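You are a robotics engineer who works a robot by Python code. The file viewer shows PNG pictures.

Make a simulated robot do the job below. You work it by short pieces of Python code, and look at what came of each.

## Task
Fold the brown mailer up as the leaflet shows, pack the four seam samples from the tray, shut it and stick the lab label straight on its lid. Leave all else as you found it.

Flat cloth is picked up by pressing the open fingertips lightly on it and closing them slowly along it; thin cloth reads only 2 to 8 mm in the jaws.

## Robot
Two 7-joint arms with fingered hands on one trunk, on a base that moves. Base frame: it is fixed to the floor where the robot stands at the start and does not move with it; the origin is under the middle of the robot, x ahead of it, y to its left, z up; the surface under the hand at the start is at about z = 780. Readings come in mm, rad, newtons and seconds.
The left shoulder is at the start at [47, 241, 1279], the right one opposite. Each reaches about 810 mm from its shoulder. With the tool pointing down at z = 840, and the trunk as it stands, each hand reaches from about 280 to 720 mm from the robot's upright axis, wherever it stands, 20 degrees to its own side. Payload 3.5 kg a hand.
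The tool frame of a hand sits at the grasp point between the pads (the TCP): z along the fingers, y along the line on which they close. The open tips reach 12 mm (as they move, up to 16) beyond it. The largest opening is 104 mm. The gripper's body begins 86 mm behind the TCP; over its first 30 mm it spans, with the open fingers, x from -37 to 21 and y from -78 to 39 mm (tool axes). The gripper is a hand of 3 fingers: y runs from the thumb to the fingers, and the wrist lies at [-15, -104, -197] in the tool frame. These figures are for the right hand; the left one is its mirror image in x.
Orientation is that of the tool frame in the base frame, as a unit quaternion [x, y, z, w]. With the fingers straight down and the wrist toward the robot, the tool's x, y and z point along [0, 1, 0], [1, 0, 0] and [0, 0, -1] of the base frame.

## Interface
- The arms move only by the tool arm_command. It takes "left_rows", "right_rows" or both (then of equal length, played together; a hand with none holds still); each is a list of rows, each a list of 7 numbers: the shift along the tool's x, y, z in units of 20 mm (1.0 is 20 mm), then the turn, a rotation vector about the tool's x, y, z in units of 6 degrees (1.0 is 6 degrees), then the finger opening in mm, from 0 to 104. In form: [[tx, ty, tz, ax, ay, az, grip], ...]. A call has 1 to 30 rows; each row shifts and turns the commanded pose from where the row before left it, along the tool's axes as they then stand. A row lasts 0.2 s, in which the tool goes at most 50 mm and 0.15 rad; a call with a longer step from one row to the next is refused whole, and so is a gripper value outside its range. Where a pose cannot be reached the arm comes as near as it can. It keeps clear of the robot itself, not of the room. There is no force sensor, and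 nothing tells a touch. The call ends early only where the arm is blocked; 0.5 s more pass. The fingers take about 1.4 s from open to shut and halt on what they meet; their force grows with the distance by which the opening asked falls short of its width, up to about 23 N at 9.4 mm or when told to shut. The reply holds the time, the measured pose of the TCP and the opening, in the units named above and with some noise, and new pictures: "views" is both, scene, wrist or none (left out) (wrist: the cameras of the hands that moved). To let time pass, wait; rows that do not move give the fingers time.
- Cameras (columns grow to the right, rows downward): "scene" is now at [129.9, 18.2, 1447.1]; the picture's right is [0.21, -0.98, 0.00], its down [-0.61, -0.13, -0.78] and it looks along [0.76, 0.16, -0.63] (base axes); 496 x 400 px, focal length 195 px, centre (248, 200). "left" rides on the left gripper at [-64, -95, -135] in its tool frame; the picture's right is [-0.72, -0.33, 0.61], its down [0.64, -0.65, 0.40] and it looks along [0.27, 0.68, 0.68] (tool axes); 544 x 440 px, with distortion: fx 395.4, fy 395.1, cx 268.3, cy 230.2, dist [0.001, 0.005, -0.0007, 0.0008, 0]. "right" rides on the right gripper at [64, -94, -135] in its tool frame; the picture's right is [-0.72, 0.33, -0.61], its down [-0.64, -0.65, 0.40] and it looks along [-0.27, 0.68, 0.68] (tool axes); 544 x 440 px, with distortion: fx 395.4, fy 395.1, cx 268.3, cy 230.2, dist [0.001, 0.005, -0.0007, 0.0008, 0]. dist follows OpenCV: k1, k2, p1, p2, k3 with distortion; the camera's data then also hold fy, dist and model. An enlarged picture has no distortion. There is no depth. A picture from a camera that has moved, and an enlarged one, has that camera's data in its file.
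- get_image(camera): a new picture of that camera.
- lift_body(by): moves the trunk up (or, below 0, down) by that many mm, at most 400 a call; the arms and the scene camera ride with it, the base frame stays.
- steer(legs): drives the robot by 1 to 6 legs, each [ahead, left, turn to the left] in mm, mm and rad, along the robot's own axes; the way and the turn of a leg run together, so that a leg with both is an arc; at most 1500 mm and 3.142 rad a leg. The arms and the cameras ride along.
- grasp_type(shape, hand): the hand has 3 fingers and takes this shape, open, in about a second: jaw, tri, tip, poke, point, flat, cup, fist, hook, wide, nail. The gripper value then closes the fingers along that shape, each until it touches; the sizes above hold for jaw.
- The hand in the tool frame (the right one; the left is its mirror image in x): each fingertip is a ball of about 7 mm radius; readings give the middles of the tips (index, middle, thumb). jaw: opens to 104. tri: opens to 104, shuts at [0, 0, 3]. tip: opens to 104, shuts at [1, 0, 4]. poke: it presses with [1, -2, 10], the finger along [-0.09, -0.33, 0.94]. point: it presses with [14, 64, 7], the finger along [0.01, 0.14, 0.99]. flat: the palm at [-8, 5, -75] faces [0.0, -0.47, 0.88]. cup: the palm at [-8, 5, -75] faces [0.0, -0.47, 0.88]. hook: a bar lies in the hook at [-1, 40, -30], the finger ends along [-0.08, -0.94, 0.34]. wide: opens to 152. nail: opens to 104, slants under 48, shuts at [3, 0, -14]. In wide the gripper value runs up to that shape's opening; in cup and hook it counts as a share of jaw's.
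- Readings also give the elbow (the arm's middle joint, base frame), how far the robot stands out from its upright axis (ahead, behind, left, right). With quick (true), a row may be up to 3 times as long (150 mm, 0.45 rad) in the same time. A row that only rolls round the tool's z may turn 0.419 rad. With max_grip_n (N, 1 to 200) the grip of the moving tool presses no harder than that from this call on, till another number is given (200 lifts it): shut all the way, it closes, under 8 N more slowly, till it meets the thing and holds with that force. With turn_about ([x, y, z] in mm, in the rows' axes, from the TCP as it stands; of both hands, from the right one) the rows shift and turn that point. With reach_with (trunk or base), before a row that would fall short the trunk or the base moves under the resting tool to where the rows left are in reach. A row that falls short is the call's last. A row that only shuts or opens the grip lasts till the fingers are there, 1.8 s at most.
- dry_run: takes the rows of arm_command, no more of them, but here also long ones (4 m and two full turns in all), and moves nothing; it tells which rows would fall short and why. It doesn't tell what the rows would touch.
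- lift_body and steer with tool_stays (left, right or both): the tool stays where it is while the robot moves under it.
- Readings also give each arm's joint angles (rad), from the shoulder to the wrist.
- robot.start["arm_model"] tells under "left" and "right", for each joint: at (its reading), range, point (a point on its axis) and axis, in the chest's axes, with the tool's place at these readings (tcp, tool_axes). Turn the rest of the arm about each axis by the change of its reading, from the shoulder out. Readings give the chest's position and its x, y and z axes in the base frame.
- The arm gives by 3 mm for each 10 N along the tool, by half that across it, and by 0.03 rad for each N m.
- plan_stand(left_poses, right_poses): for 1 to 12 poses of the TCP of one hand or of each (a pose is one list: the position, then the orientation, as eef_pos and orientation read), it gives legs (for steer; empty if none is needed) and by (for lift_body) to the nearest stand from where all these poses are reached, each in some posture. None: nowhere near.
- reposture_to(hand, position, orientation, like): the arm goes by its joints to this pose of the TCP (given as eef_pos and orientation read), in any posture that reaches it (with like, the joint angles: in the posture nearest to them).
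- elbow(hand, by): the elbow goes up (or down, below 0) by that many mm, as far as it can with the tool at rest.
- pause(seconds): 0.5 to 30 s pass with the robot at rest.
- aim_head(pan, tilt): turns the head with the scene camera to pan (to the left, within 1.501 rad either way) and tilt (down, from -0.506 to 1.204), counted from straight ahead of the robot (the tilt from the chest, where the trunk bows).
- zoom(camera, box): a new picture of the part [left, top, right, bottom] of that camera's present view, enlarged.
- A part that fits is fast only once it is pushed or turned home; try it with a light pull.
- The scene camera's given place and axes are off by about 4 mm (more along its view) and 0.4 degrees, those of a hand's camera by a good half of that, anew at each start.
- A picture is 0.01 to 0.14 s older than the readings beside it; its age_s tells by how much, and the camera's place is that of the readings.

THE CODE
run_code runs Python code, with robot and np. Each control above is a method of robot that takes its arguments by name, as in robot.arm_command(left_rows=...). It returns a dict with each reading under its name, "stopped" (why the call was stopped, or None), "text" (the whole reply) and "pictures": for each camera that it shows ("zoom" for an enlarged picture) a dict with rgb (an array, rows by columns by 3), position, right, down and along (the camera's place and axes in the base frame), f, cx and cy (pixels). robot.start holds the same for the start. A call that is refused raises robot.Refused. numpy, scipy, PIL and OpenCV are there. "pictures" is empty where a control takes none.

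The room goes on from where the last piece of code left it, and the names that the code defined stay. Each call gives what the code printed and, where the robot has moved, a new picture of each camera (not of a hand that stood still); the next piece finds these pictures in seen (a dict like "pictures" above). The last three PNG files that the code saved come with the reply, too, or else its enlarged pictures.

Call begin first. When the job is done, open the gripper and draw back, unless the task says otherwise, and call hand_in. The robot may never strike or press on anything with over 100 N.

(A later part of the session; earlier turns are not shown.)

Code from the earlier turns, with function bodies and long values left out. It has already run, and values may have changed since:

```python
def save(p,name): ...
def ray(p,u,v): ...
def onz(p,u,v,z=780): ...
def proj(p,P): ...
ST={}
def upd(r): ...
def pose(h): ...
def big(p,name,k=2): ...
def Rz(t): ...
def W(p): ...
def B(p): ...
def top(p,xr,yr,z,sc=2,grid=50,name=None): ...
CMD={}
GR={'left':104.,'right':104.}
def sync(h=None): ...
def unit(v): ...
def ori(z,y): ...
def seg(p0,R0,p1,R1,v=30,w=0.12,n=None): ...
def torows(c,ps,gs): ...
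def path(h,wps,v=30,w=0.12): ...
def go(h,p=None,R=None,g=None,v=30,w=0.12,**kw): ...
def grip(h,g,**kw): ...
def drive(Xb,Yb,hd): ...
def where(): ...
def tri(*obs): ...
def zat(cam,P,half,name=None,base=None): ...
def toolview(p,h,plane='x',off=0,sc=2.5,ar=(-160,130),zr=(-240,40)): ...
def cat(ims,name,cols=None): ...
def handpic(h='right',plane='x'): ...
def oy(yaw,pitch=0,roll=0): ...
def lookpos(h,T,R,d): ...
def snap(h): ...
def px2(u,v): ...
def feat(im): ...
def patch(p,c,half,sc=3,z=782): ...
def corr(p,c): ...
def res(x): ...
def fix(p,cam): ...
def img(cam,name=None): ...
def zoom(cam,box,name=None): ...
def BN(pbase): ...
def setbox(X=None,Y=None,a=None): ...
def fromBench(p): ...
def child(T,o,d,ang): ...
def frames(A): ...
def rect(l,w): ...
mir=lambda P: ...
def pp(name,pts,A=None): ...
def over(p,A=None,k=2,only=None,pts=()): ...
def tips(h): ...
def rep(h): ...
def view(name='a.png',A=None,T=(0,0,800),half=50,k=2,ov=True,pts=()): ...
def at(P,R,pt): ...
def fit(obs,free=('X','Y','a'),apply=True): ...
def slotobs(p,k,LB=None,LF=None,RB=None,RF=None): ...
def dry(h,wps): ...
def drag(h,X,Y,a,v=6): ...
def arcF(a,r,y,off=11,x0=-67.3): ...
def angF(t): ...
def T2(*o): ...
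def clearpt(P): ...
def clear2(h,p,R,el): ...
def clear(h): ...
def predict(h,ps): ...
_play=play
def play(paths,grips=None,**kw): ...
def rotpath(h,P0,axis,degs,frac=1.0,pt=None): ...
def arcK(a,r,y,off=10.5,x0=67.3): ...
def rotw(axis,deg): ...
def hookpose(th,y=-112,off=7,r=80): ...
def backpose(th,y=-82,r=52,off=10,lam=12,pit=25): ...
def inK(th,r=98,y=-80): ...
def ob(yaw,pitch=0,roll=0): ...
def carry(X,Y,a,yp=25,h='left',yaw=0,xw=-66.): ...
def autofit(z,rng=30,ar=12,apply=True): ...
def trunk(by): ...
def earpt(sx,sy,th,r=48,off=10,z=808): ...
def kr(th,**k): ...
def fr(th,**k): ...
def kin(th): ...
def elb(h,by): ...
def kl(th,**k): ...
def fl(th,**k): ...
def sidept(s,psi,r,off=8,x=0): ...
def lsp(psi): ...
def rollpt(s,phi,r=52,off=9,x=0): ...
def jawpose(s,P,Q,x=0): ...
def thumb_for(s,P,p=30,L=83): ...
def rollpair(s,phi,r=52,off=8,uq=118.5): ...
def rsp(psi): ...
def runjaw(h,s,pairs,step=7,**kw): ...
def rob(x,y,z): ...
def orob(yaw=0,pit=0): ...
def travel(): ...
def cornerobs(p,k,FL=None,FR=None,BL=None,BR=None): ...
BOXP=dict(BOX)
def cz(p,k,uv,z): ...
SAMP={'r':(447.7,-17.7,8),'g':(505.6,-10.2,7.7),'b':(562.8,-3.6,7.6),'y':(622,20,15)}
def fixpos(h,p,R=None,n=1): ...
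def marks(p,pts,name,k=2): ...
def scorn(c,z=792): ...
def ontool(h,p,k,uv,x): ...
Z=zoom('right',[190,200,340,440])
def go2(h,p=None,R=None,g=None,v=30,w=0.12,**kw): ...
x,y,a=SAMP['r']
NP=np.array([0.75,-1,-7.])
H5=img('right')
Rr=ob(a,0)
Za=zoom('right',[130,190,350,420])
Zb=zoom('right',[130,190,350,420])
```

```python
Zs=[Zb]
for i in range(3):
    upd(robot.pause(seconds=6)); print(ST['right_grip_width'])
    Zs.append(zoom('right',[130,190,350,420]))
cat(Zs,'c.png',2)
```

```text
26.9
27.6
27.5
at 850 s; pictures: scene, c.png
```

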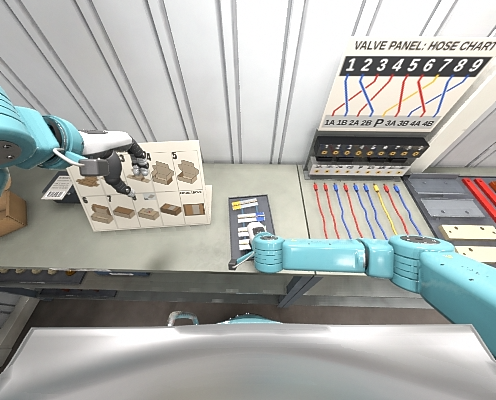

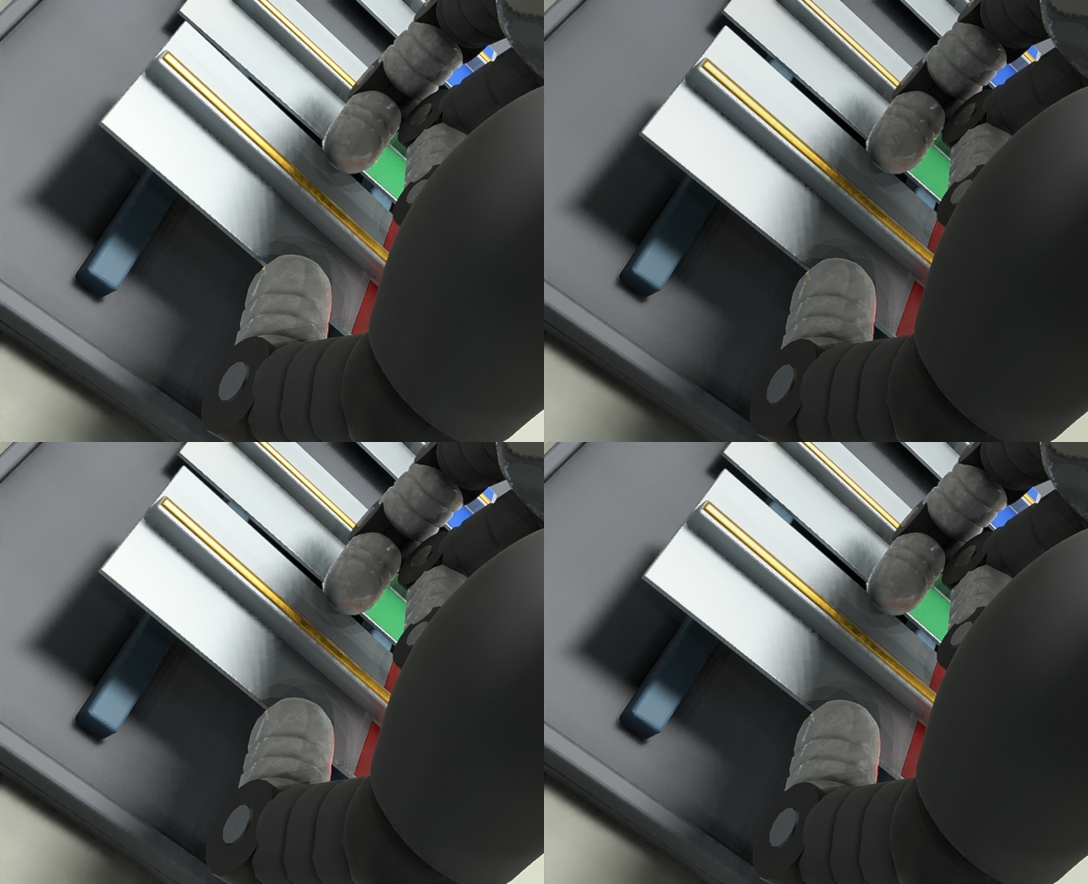

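```python
go('right',(449,-19,880),v=12)
go('right',(450,-190,960),ob(10),v=18)
Zr=zoom('right',[130,190,350,420])
upd(robot.grasp_type(shape='nail',hand='left')); GR['left']=104; sync('left')
grip('left',42,max_grip_n=200); print(np.array(ST['left_fingertips']))
x,y,a=SAMP['g']; Rl=ob(a); NPL=np.array([-0.75,-1,-7.])
play({'left':path('left',[((450,20,1080),Rl),(at((x,y,900),Rl,NPL),Rl),(at((x,y,803),Rl,NPL),Rl)],v=22)}); print(tips('left'))
H5=img('left'); I=marks(H5,scorn('g')+scorn('b')+list(tips('left')),'h3.png'); save(Zr,'zr.png')
```

```text
right at [448.7 -20.4 880.3] err [-0.3 -1.4  0.3] rot [-0.3 -0.2  0. ] grip 27.3 elb [ 336. -329. 1077.] {}
right at [ 449.3 -189.8  959.7] err [-0.7  0.2 -0.3] rot [-0.1  0.2 -0.3] grip 27.2 elb [ 272. -493. 1174.] {}
left at [ 441.2  227.2 1128. ] err [ 0.   0.  -0.1] rot [0. 0. 0.] grip 41.8 elb [ 262.  453. 1153.] {}
[[ -1.5  28.  -14. ]
 [  9.   -4.7 -47.8]
 [ -0.8 -28.4 -14.3]]
left at [507.9  -9.  795.3] err [ 1.4  0.3 -0.7] rot [ 0.2 -0.   0.1] grip 41.8 elb [ 353.  244. 1105.] {}
[[535.9  -6.8 809.2]
 [502.2  -0.6 843.1]
 [479.9 -13.5 809.7]]
at 863 s; pictures: scene, right, left, h3.png, zr.png
```

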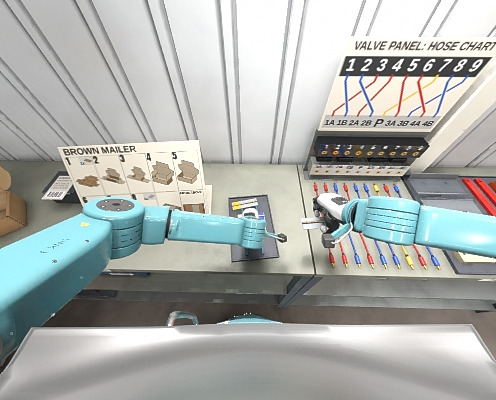

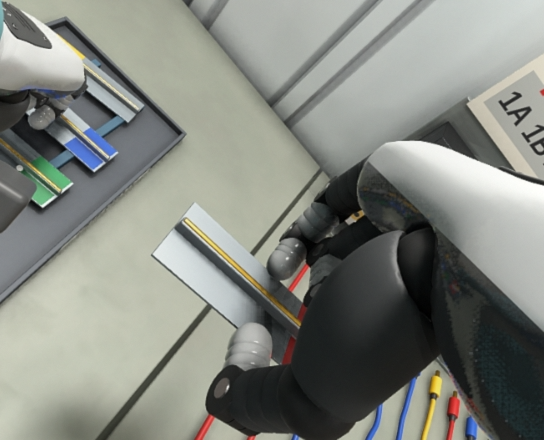

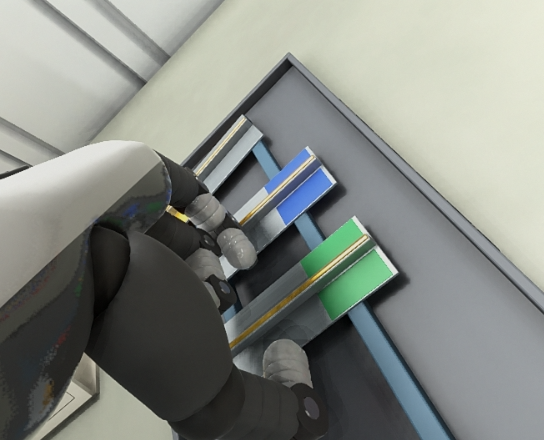

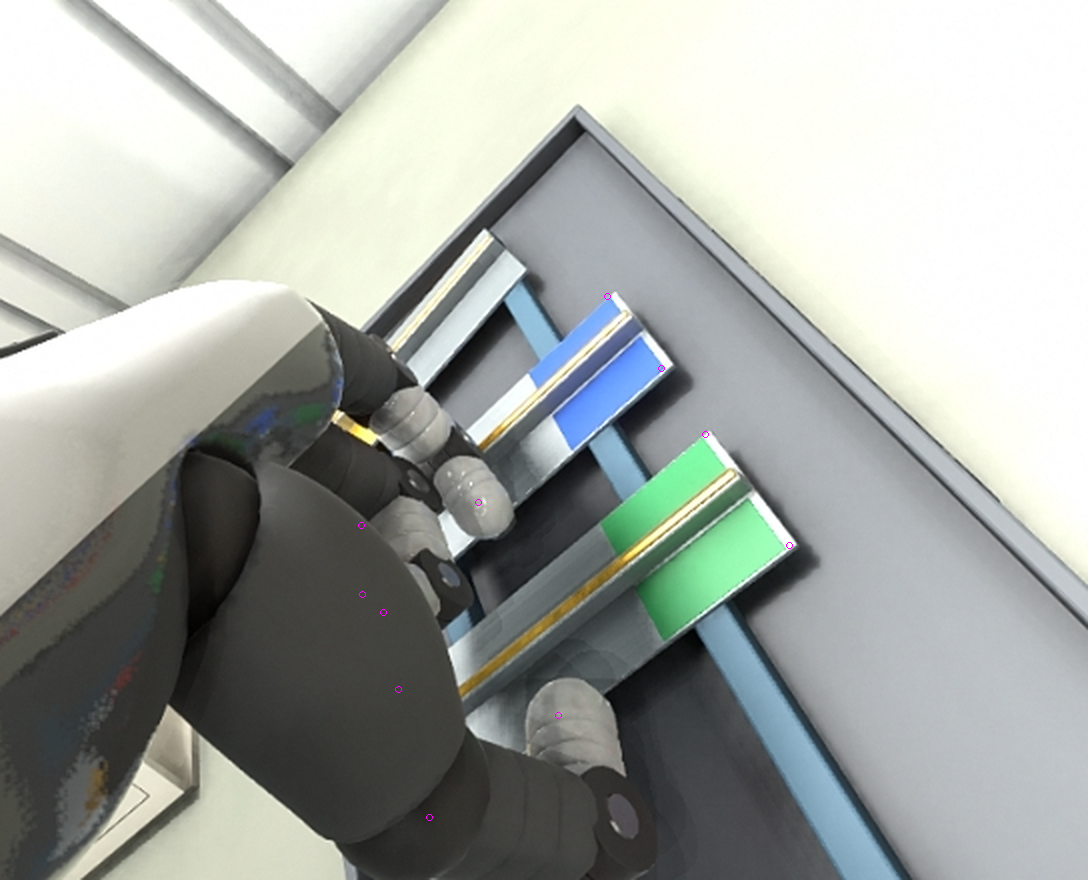

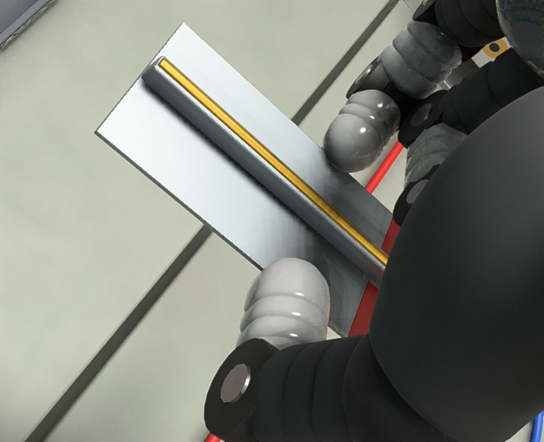

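```python
x,y=503.8,-11.2
go2('left',at((x,y,797),Rl,NPL),Rl,v=6)
go2('left',at((x,y,787),Rl,NPL),Rl,v=4); print(tips('left'))
_play({'left':[CMD['left']]},{'left':0},max_grip_n=5); print(tips('left'))
go2('left',at((x,y,815),Rl,NPL),Rl,v=8); print(tips('left'))
Za=zoom('left',[195,190,415,420])
upd(robot.pause(seconds=5)); rep('left')
Zb=zoom('left',[195,190,415,420]); cat([Za,Zb],'c.png')
```

```text
left at [506.6  -9.8 790.1] err [1.9 0.6 0.1] rot [ 0.1 -0.1  0.1] grip 41.8 elb [ 350.  240. 1104.] {}
left at [508.  -12.3 783.8] err [ 3.3 -2.   3.8] rot [-0.5 -0.1  0.1] grip 41.8 elb [ 347.  238. 1104.] {}
[[534.8  -9.5 797.8]
 [501.8  -4.  831.5]
 [479.9 -16.9 797.9]]
left at [508.6 -12.4 783.5] err [ 3.9 -2.1  3.5] rot [-0.5 -0.1  0.3] grip 30.8 elb [ 347.  238. 1104.] {}
[[530.6 -10.8 798. ]
 [502.4  -3.7 834.6]
 [485.9 -16.2 798.3]]
left at [505.9 -11.6 806.3] err [ 1.2 -1.3 -1.7] rot [-0.2  0.   0.2] grip 27.7 elb [ 352.  246. 1110.] {}
[[527.3 -10.4 820.2]
 [501.5  -2.8 861.8]
 [484.1 -17.1 821.4]]
left at [506.6 -12.5 805. ] err [ 1.9 -2.1 -3. ] rot [-0.2  0.   0.2] grip 27.7 elb [ 352.  246. 1110.] {}
at 872 s; pictures: scene, left, c.png
```

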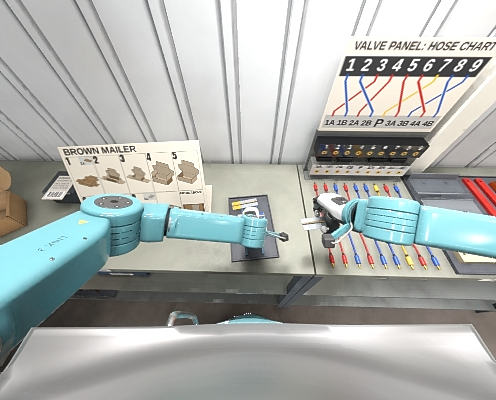

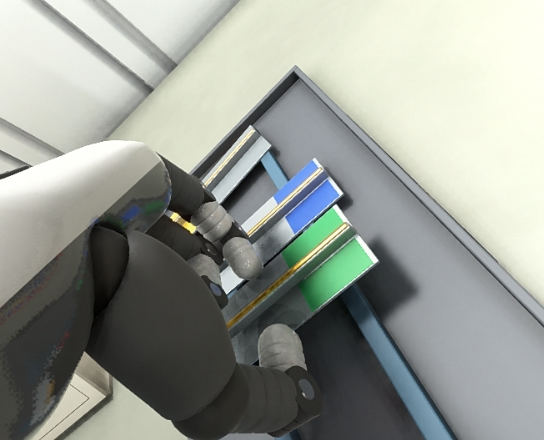

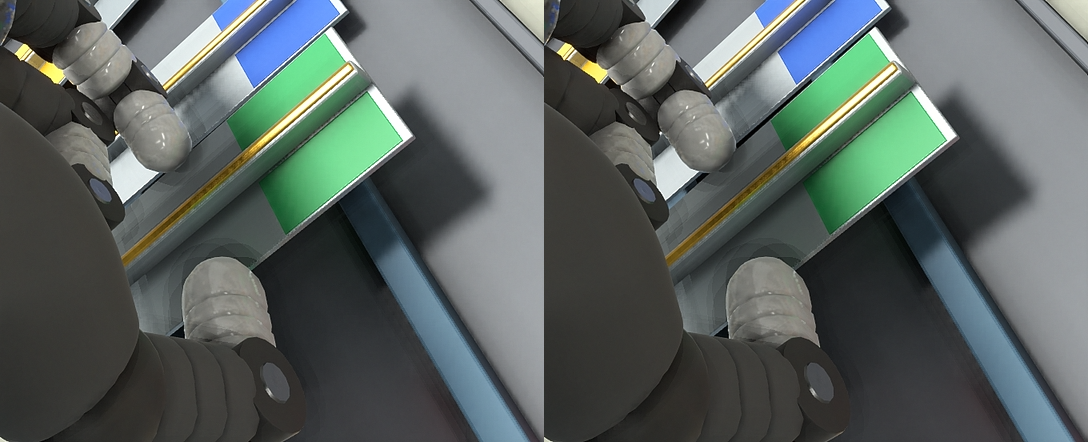

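```python
go('left',(480,-12,900),v=14)
play({'left':path('left',[((440,30,1090),None)],v=16)})
upd(robot.lift_body(by=115,tool_stays='both')); where()
travel(); rep('left'); rep('right')
Za=zoom('left',[195,190,415,420]); Zb=zoom('right',[130,190,350,420]); cat([Za,Zb],'c.png')
```

```text
left at [480.5 -11.3 899.6] err [ 0.5  0.7 -0.4] rot [-0.2  0.   0.2] grip 24.7 elb [ 373.  264. 1146.] {}
left at [ 442.6   29.2 1089.4] err [ 2.6 -0.8 -0.6] rot [-0.1 -0.1  0.2] grip 19.4 elb [ 400.  304. 1308.] {}
robot (bench) [ 67.5 -11.4   0. ] 2.17447578870581 chest [54.4, -60.3, 1392.5]
left at [ 441.   231.2 1123.9] err [ 2.6 -1.6 -1.1] rot [-0.   0.1  0. ] grip 15.5 elb [ 232.  495. 1406.] {}
right at [ 451.8 -195.2 1124. ] err [-3.   1.7 -1. ] rot [-0.1 -0.2 -0.1] grip 27.1 elb [ 266. -497. 1318.] {}
left at [ 441.   231.2 1123.9] err [ 2.6 -1.6 -1.1] rot [-0.   0.1  0. ] grip 15.5 elb [ 232.  495. 1406.] {}
right at [ 451.8 -195.2 1124. ] err [-3.   1.7 -1. ] rot [-0.1 -0.2 -0.1] grip 27.1 elb [ 266. -497. 1318.] {}
at 882 s; pictures: scene, right, left, c.png
```

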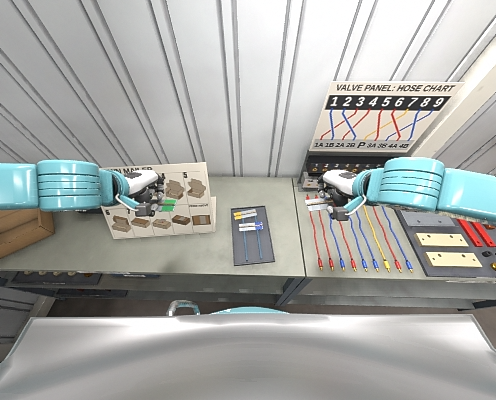

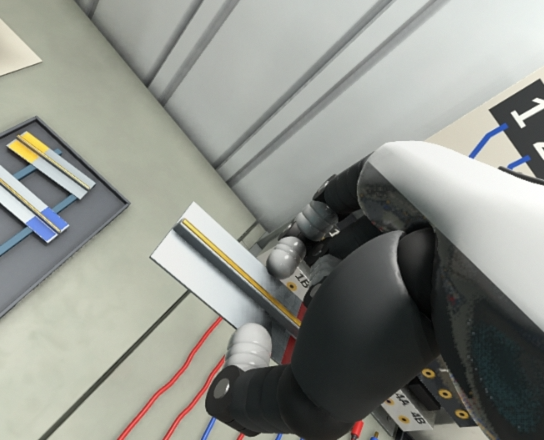

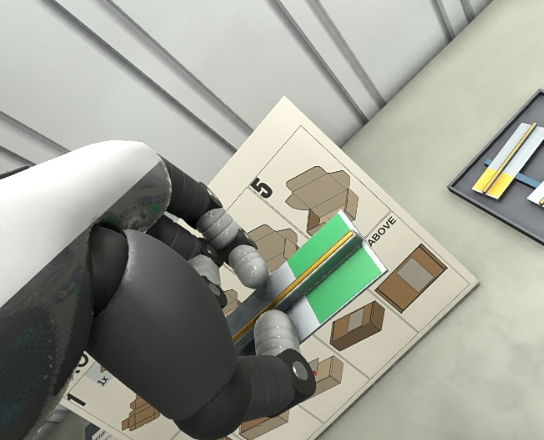

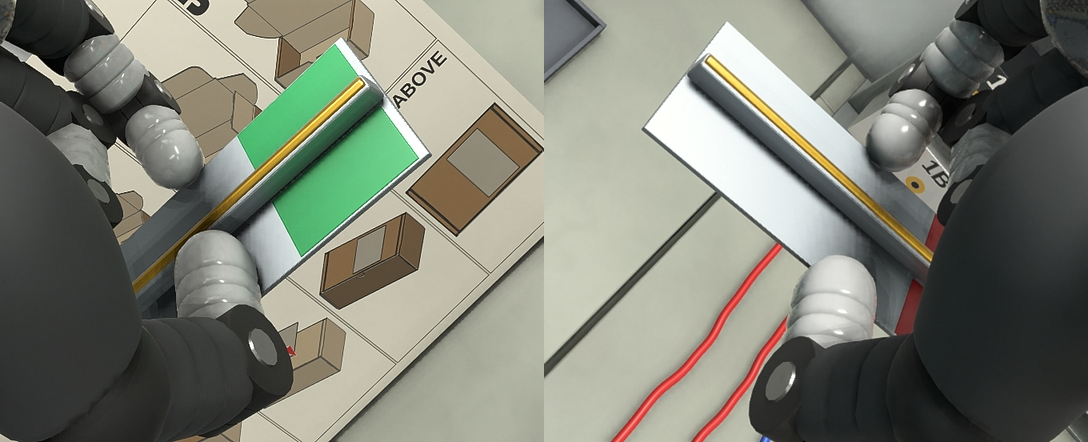

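```python
play({'left':path('left',[((455,20,1050),Rl),((504,-11,945),Rl)],v=22)})
upd(robot.lift_body(by=-115)); sync(); rep('left'); rep('right')
Za=zoom('left',[195,190,415,420]); save(Za,'c.png')
```

```text
left at [506.3 -12.6 943.7] err [ 2.3 -1.6 -1.3] rot [-0.1 -0.1  0.4] grip 15.4 elb [ 370.  236. 1276.] {}
left at [506.2 -11.  829. ] err [0. 0. 0.] rot [0. 0. 0.] grip 15.4 elb [ 279.  244. 1031.] {}
right at [ 453.  -196.9 1010.9] err [0. 0. 0.] rot [0. 0. 0.] grip 27.0 elb [ 258. -488. 1136.] {}
at 888 s; pictures: scene, right, left, c.png
```

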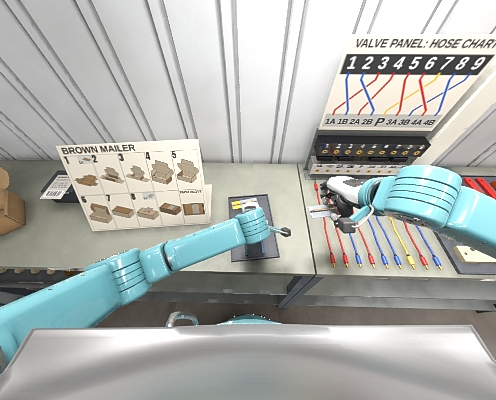

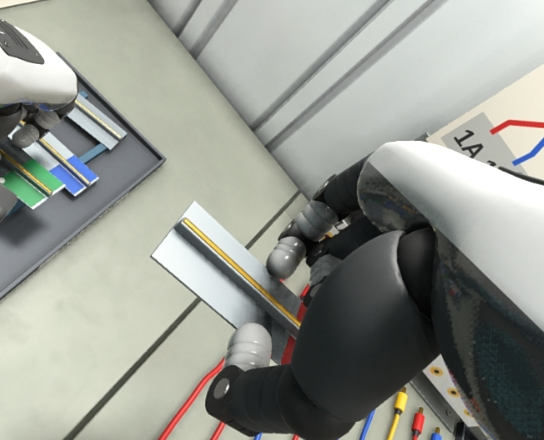

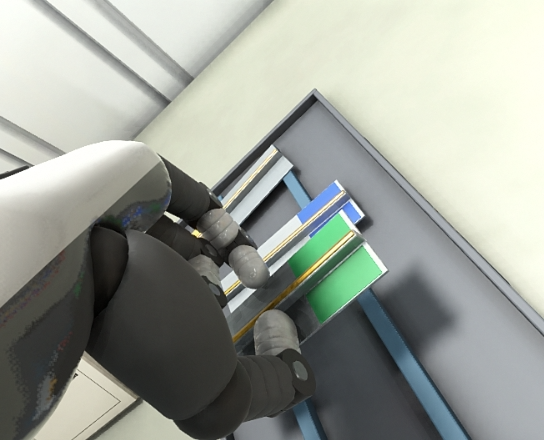

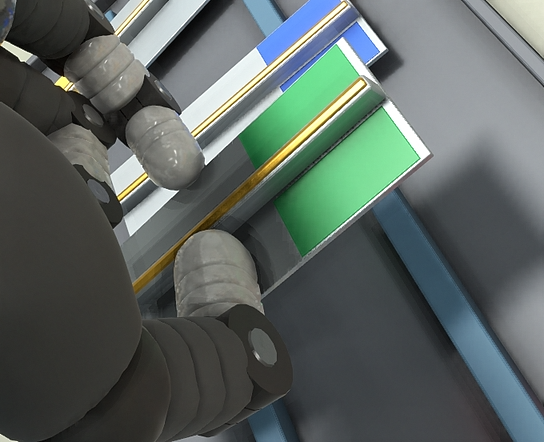

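```python
elb('left',60)
go2('left',(484,-13,800),Rl,v=10)
go2('left',(484,-13,784.5),Rl,v=4); print(tips('left'))
_play({'left':[CMD['left']]},{'left':46},max_grip_n=200)
go2('left',(480,-13,800),Rl,v=6)
H5=img('left'); marks(H5,scorn('b')+list(tips('left')),'h3.png')
```

```text
left at [506.3 -12.  828.2] err [ 0.2 -1.  -0.8] rot [-0.2  0.   0. ] grip 15.2 elb [ 339.  255. 1084.] {}
left at [481.6 -14.3 799.7] err [-2.4 -1.3 -0.3] rot [ 0.1  0.1 -0.1] grip 15.2 elb [ 328.  254. 1072.] {}
left at [484.8 -13.5 785.8] err [ 0.8 -0.5  1.3] rot [ 0.   0.2 -0.1] grip 15.3 elb [ 321.  248. 1066.] {}
[[499.4 -14.8 798.7]
 [480.   -5.7 842.5]
 [470.  -17.3 800.6]]
left at [484.3 -13.5 786. ] err [ 0.3 -0.5  1.5] rot [ 0.   0.2 -0.1] grip 46.4 elb [ 323.  250. 1066.] {}
left at [479.6 -12.6 799.7] err [-0.4  0.4 -0.3] rot [ 0.1  0.1 -0.1] grip 45.2 elb [ 328.  256. 1069.] {}
at 894 s; pictures: scene, left, h3.png
```

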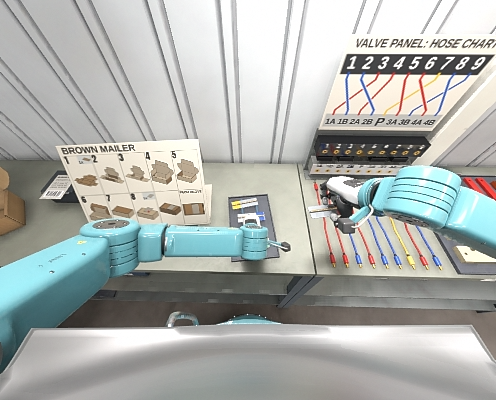

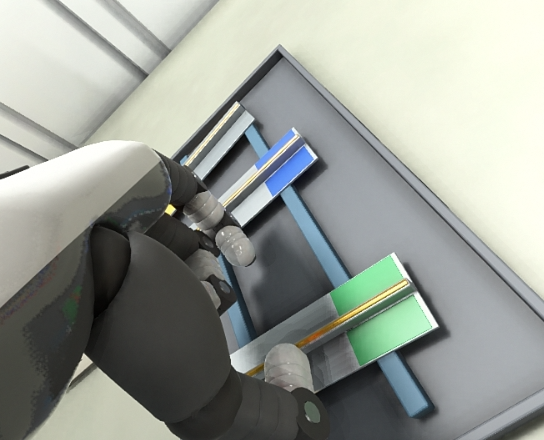

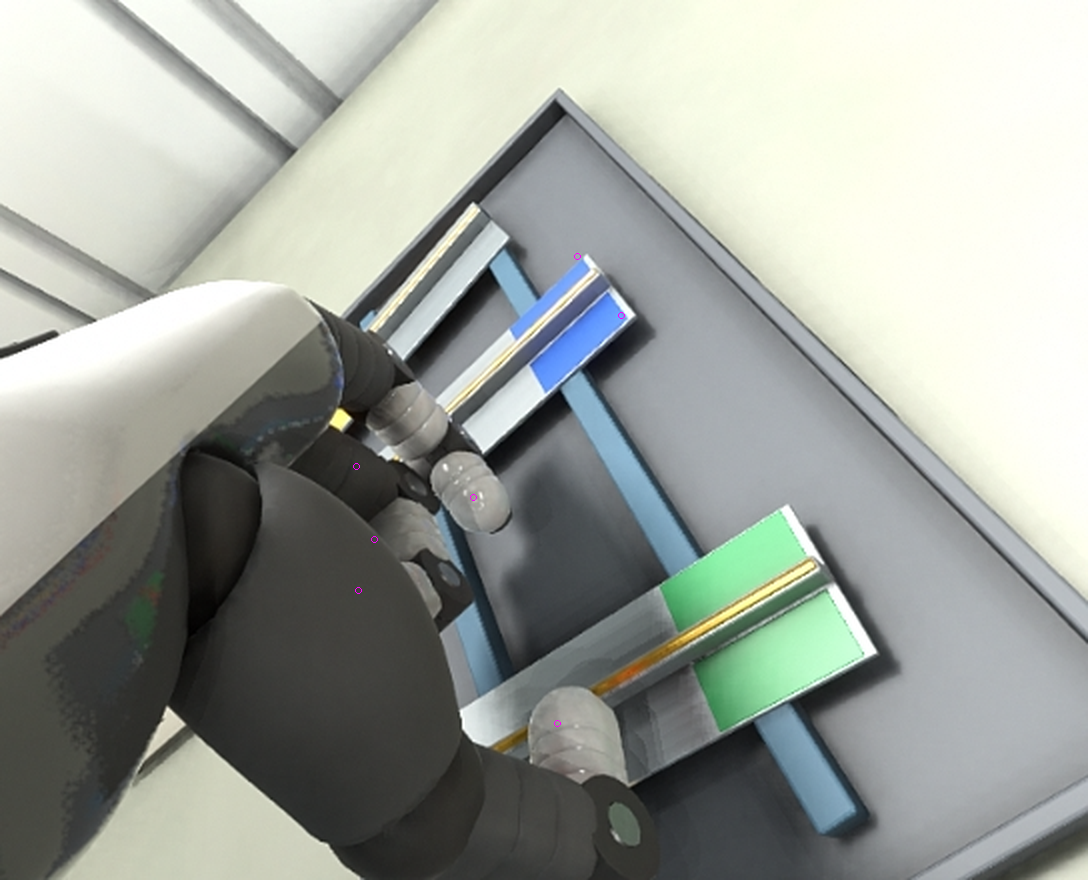

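```python
def spose(p,k,far,near,edge,side):
    "far/near: end corners; edge: a point on the far long edge; side=+1 if the rest of the sample lies to +Y"
    A,Bq,E=[cz(p,k,c,792)[:2] for c in (far,near,edge)]
    d=(E-A)/np.linalg.norm(E-A); c=(A+Bq)/2+d*50; a=np.degrees(np.arctan2(d[1]*side,d[0]*side))-90
    print('width',np.linalg.norm(A-Bq),'c',c,'yaw',a); return c[0],c[1],a
x,y,a=spose(H5,2,(788,505),(878,655),(462,706),1)
Rl=ob(a)
go2('left',at((x,y,806),Rl,NPL),Rl,v=8,g=43)
go2('left',at((x,y,797),Rl,NPL),Rl,v=6); print(tips('left'))
H5=img('left'); SAMP['g']=(x,y,a); marks(H5,scorn('g')+list(tips('left')),'h3.png')
```

```text
width 34.46378272107201 c [458.7 -19.8] yaw 0.9847515332806722
left at [458.6 -19.7 797.6] err [-1.2 -0.6 -1.4] rot [-0.1 -0.1  0.2] grip 42.4 elb [ 327.  263. 1070.] {}
left at [459.  -20.1 791.3] err [-0.7 -1.1  1.3] rot [-0. -0.  0.] grip 42.4 elb [ 325.  261. 1068.] {}
[[487.4 -20.6 805.8]
 [455.4 -10.9 838.6]
 [430.2 -22.1 806.6]]
at 896 s; pictures: scene, left, h3.png
```

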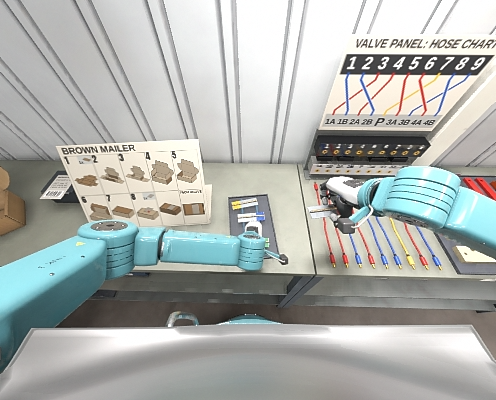

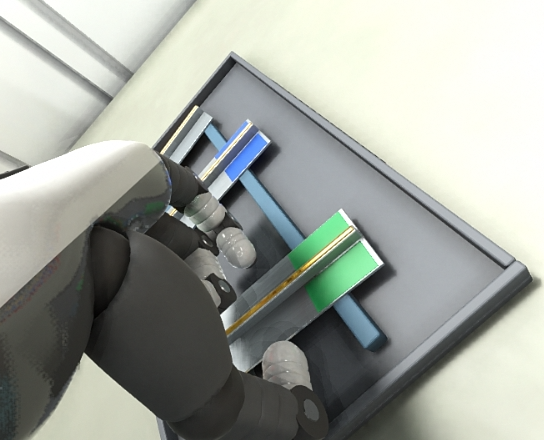

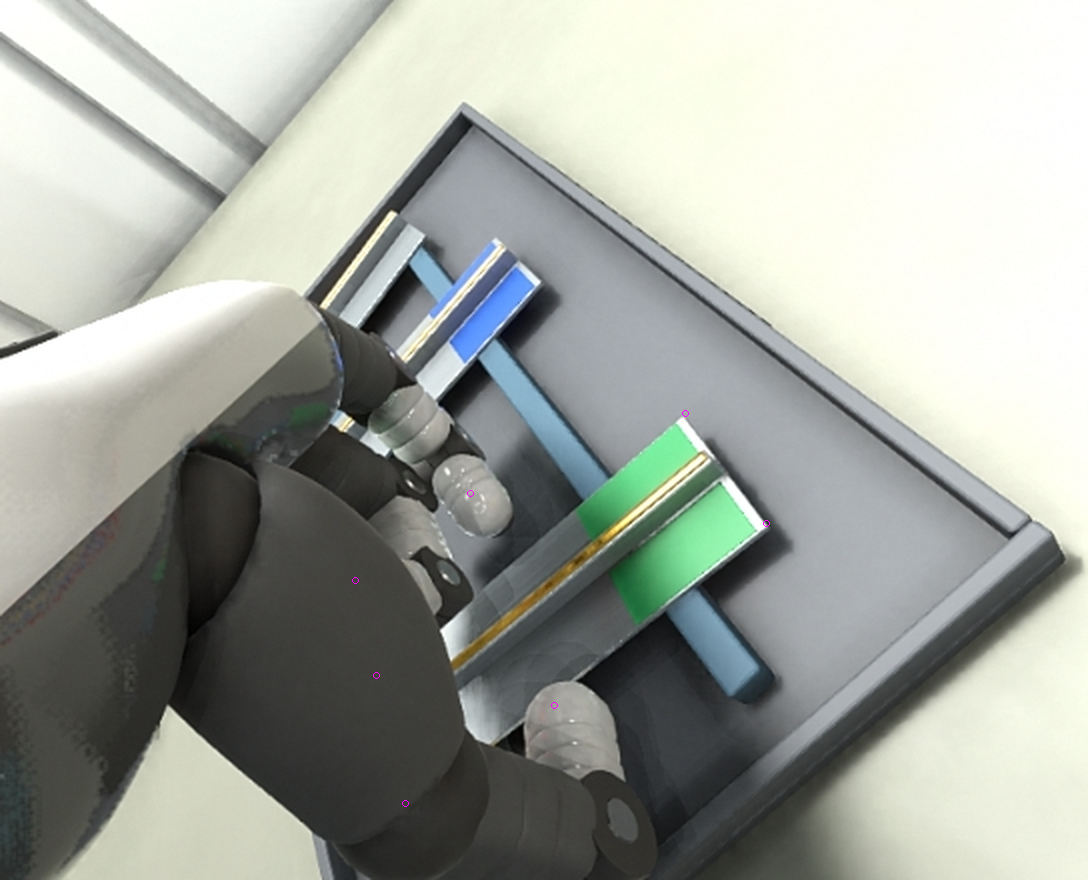

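```python
go2('left',at((x,y,787.5),Rl,NPL),Rl,v=4); print(tips('left'))
_play({'left':[CMD['left']]},{'left':0},max_grip_n=5); print(ST['left_grip_width'])
Rl=ob(6)
_play({'left':path('left',[(at((x,y,795),Rl,NPL),None),(at((487,-14,795),Rl,NPL),Rl),(at((487,-14,788),Rl,NPL),Rl)],v=8)},{'left':0})
_play({'left':[CMD['left']]},{'left':44},max_grip_n=200)
for z in (786,784,782.5): go2('left',at((487,-14,z),Rl,NPL),Rl,v=3)
print(tips('left'))
H5=img('left'); SAMP['g']=(487,-14,6); marks(H5,scorn('g')+list(tips('left')),'h3.png')
```

```text
left at [459.1 -18.6 782.3] err [-0.6  0.4  1.8] rot [ 0. -0.  0.] grip 42.4 elb [ 320.  257. 1064.] {}
[[487.5 -19.1 796.8]
 [455.5  -9.4 829.6]
 [429.1 -20.  797.1]]
left at [459.1 -18.8 782.4] err [-0.6  0.3  1.9] rot [ 0. -0.  0.] grip 30.3 elb [ 320.  257. 1064.] {}
30.3
left at [489.6 -14.6 785.7] err [ 1.7 -1.4  4.7] rot [-0.1 -0.1  0.3] grip 26.7 elb [ 329.  251. 1070.] {}
left at [489.2 -14.2 781. ] err [ 1.2 -1.   0. ] rot [0.  0.  0.3] grip 43.1 elb [ 326.  252. 1069.] {}
left at [486.9 -13.9 778.4] err [-1.  -0.8 -0.6] rot [0.  0.  0.3] grip 43.1 elb [ 324.  248. 1067.] {}
left at [486.5 -14.  778. ] err [-1.4 -0.9  1. ] rot [-0.1 -0.1  0.3] grip 43.4 elb [ 324.  248. 1067.] {}
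left at [487.9 -14.9 777.8] err [-0.1 -1.8  2.3] rot [-0.1 -0.1  0.3] grip 43.3 elb [ 322.  249. 1068.] {}
[[516.4 -13.1 792.1]
 [482.8  -6.1 825.5]
 [457.8 -19.  793. ]]
at 903 s; pictures: scene, left, h3.png
```

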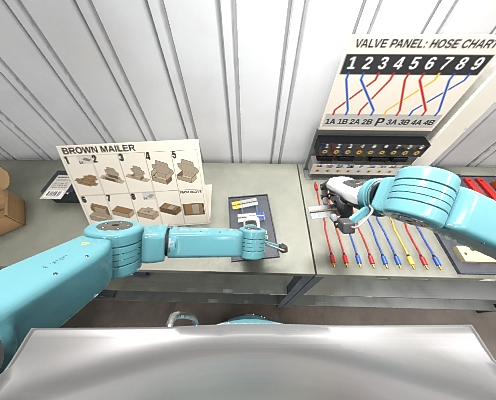

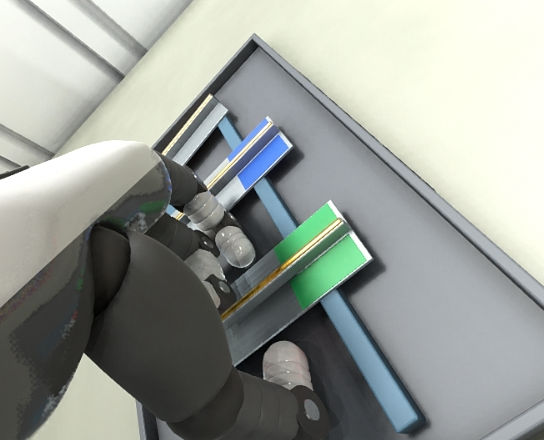

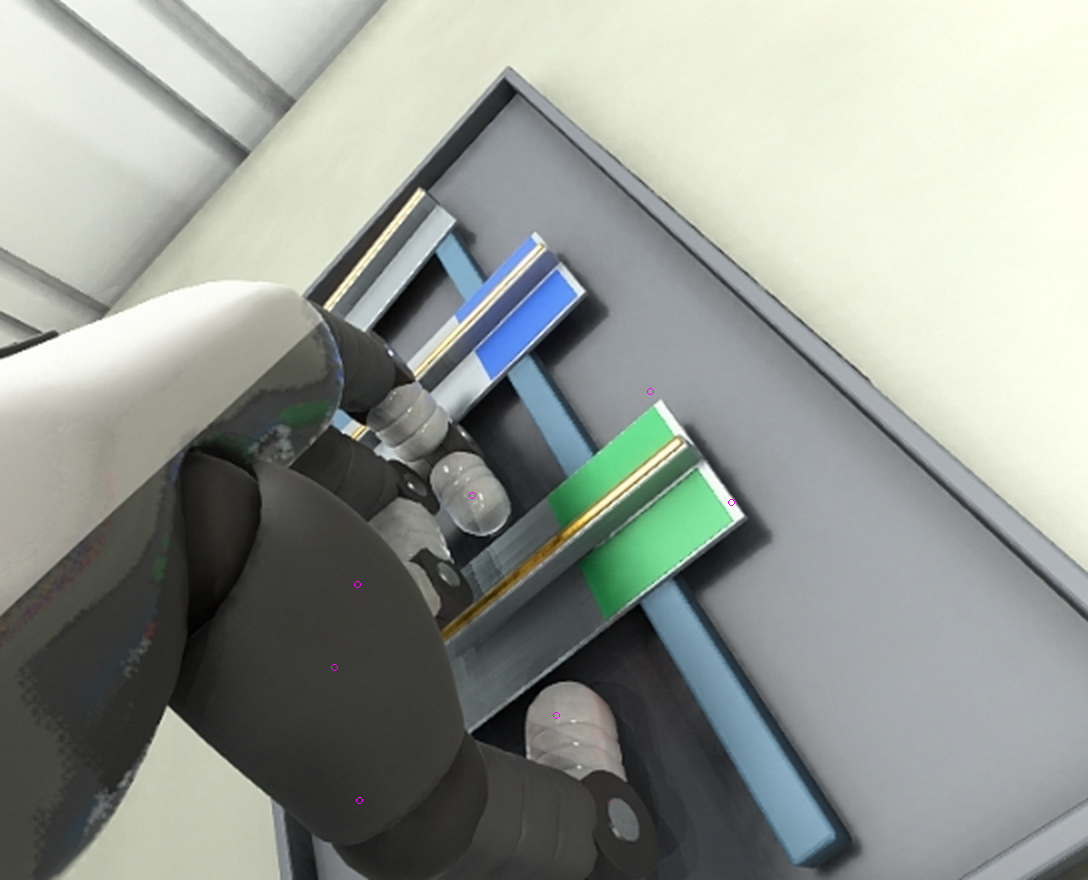

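```python
go2('left',at((484,-15.5,785),Rl,NPL),Rl,v=3)
_play({'left':[CMD['left']]},{'left':0},max_grip_n=5); print(tips('left'))
go2('left',at((484,-15.5,808),Rl,NPL),Rl,v=6)
Zs=[zoom('left',[195,190,415,420])]
for i in range(3):
    _play({'left':path('left',[at((484,-15.5,850),Rl,NPL),at((470,0,830),Rl,NPL),at((484,-15.5,808),Rl,NPL)],v=18)},{'left':0})
    upd(robot.pause(seconds=4)); print(ST['left_grip_width'],ST['right_grip_width'])
    Zs.append(zoom('left',[195,190,415,420]))
cat(Zs,'c.png',2)
```

```text
left at [484.6 -15.3 778.3] err [-0.4 -0.6  0.3] rot [-0.1 -0.1  0.3] grip 44.7 elb [ 325.  249. 1068.] {}
left at [485.2 -14.2 777.6] err [ 0.3  0.4 -0.4] rot [0.  0.  0.3] grip 31.7 elb [ 325.  249. 1068.] {}
[[507.  -14.5 792.5]
 [480.1  -5.2 827.5]
 [460.9 -18.7 792.6]]
left at [484.3 -15.5 801.3] err [-0.6 -0.8  0.3] rot [0.  0.  0.3] grip 13.8 elb [ 332.  254. 1074.] {}
left at [484.6 -15.1 801.9] err [-0.3 -0.4  0.9] rot [0.  0.  0.3] grip 3.4 elb [ 332.  256. 1075.] {}
3.4 27.2
left at [484.8 -14.7 801.7] err [-0.1 -0.   0.7] rot [0.2 0.1 0.3] grip 3.4 elb [ 329.  254. 1074.] {}
3.7 27.2
left at [485.1 -16.6 800.7] err [ 0.2 -2.  -0.3] rot [0.1 0.1 0.3] grip 3.6 elb [ 332.  256. 1076.] {}
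3.7 27.2
at 924 s; pictures: scene, left, c.png
```

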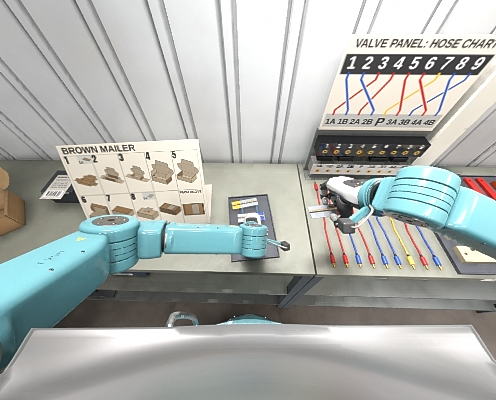

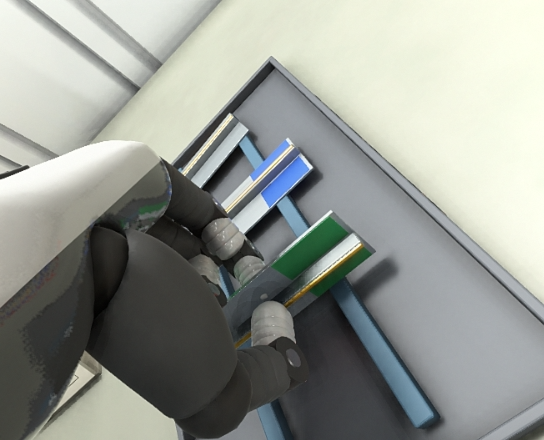

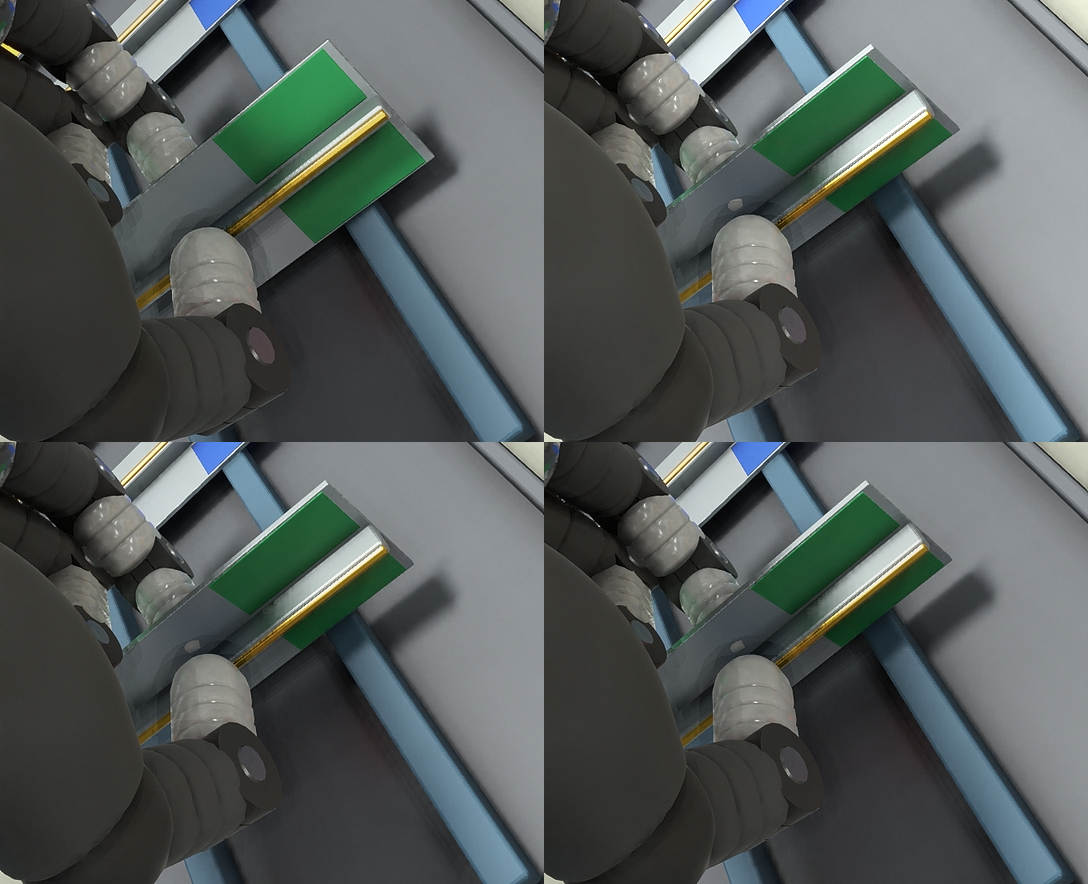

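```python
_play({'left':[CMD['left']]},{'left':0},max_grip_n=10)
Zs=[zoom('left',[195,190,415,420])]
for i in range(2):
    _play({'left':path('left',[at((484,-15.5,860),Rl,NPL),at((460,10,830),Rl,NPL),at((484,-15.5,812),Rl,NPL)],v=30)},{'left':0})
    upd(robot.pause(seconds=4)); print(ST['left_grip_width'],ST['right_grip_width'])
    Zs.append(zoom('left',[195,190,415,420]))
Zs.append(zoom('right',[0,100,130,205]))
cat(Zs,'c.png',2)
```

```text
left at [485.1 -16.3 800.6] err [ 0.2 -1.7 -0.4] rot [0.1 0.1 0.3] grip 3.5 elb [ 329.  253. 1076.] {}
left at [484.4 -15.8 805. ] err [-0.5 -1.1  0. ] rot [0.2 0.1 0.3] grip 2.8 elb [ 332.  253. 1077.] {}
2.8 27.2
left at [485.5 -14.8 805.1] err [ 0.6 -0.1  0.1] rot [0.1 0.1 0.3] grip 2.8 elb [ 331.  255. 1074.] {}
2.8 27.2
at 936 s; pictures: scene, left, c.png
```

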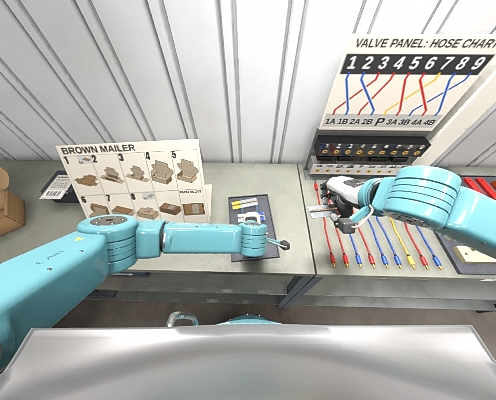

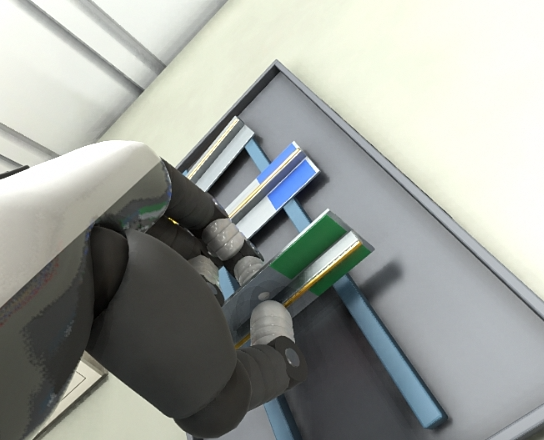

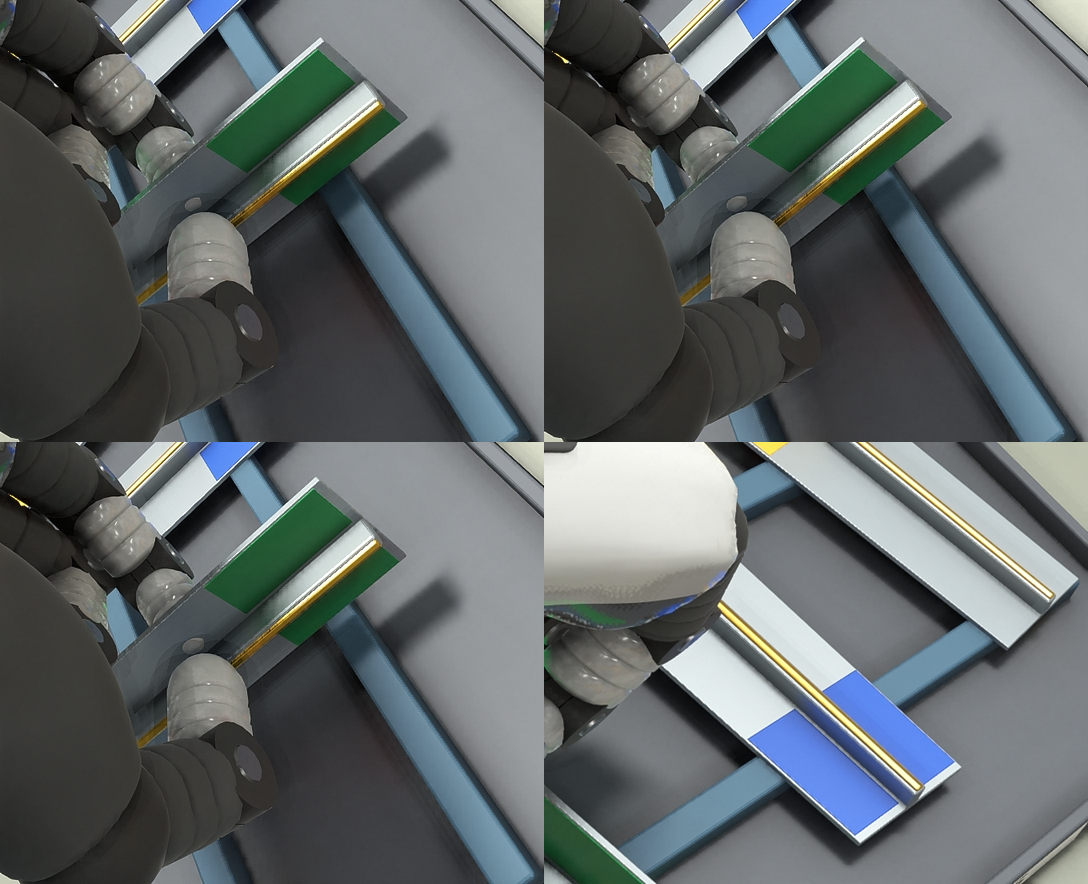

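```python
_play({'left':[CMD['left']]},{'left':0},max_grip_n=7)
go('left',(470,-12,930),v=18); elb('left',50)
upd(robot.lift_body(by=115)); sync(); where()
play({'left':path('left',[((450,20,1100),None)],v=16)})
travel()
print(ST['left_grip_width'],ST['right_grip_width'])
```

```text
left at [485.3 -14.8 805.1] err [ 0.4 -0.2  0.1] rot [0.1 0.1 0.3] grip 2.7 elb [ 331.  255. 1074.] {}
left at [469.9 -12.3 929.8] err [-0.1 -0.3 -0.2] rot [0.1 0.1 0.3] grip 2.2 elb [ 359.  273. 1116.] {}
left at [471.  -12.7 930.2] err [ 1.  -0.7  0.2] rot [-0.1 -0.1  0.1] grip 2.1 elb [ 390.  271. 1161.] {}
robot (bench) [ 67.5 -11.5   0. ] 2.17447578870581 chest [53.5, -61.4, 1396.3]
left at [ 450.5   19.8 1101.1] err [ 0.5 -0.2  1.1] rot [-0.2 -0.4 -0. ] grip 2.1 elb [ 288.  268. 1172.] {}
left at [ 435.5  234.1 1125.3] err [-3.   1.2  0.3] rot [-0.   0.  -0.1] grip 2.1 elb [ 176.  472. 1242.] {}
right at [ 454.  -196.6 1125. ] err [-0.8  0.2  0. ] rot [-0.1 -0.2 -0.1] grip 27.6 elb [ 236. -465. 1220.] {}
2.1 27.6
at 945 s; pictures: scene, right, left
```

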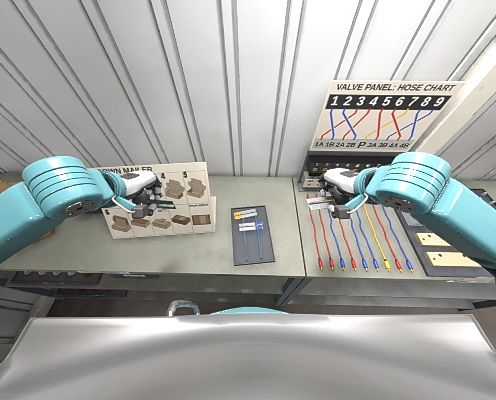

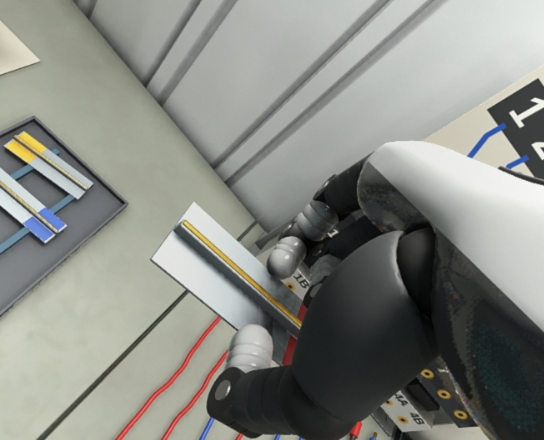

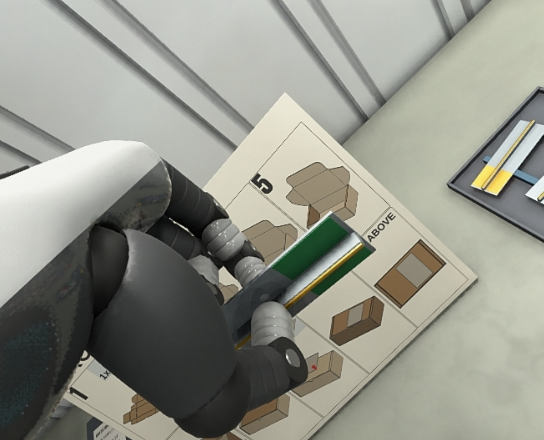

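```python
go('left',rob(450,160,1125),orob(-5),v=16)
drive(75,560,25.5); print(ST['left_grip_width'],ST['right_grip_width'])
drive(100,645,25.5); print(ST['left_grip_width'],ST['right_grip_width'])
setbox(**BOXP); upd(robot.aim_head(pan=0.2,tilt=0.95))
Z=view('a.png',T=(20,0,860),half=70)
```

```text
left at [ 508.3  164.8 1126.1] err [-2.8 -0.7  1.1] rot [ 0.2 -0.1 -0.4] grip 2.1 elb [ 261.  397. 1210.] {}
robot (bench) [ 78.6 568.4   0. ] 25.150083373451825 chest [419.2, 389.5, 1395.3]
2.1 27.4
robot (bench) [102.4 643.    0. ] 25.32197071199107 chest [484.9, 438.9, 1395.6]
2.1 27.4
at 954 s; pictures: scene, right, left, a.png
```

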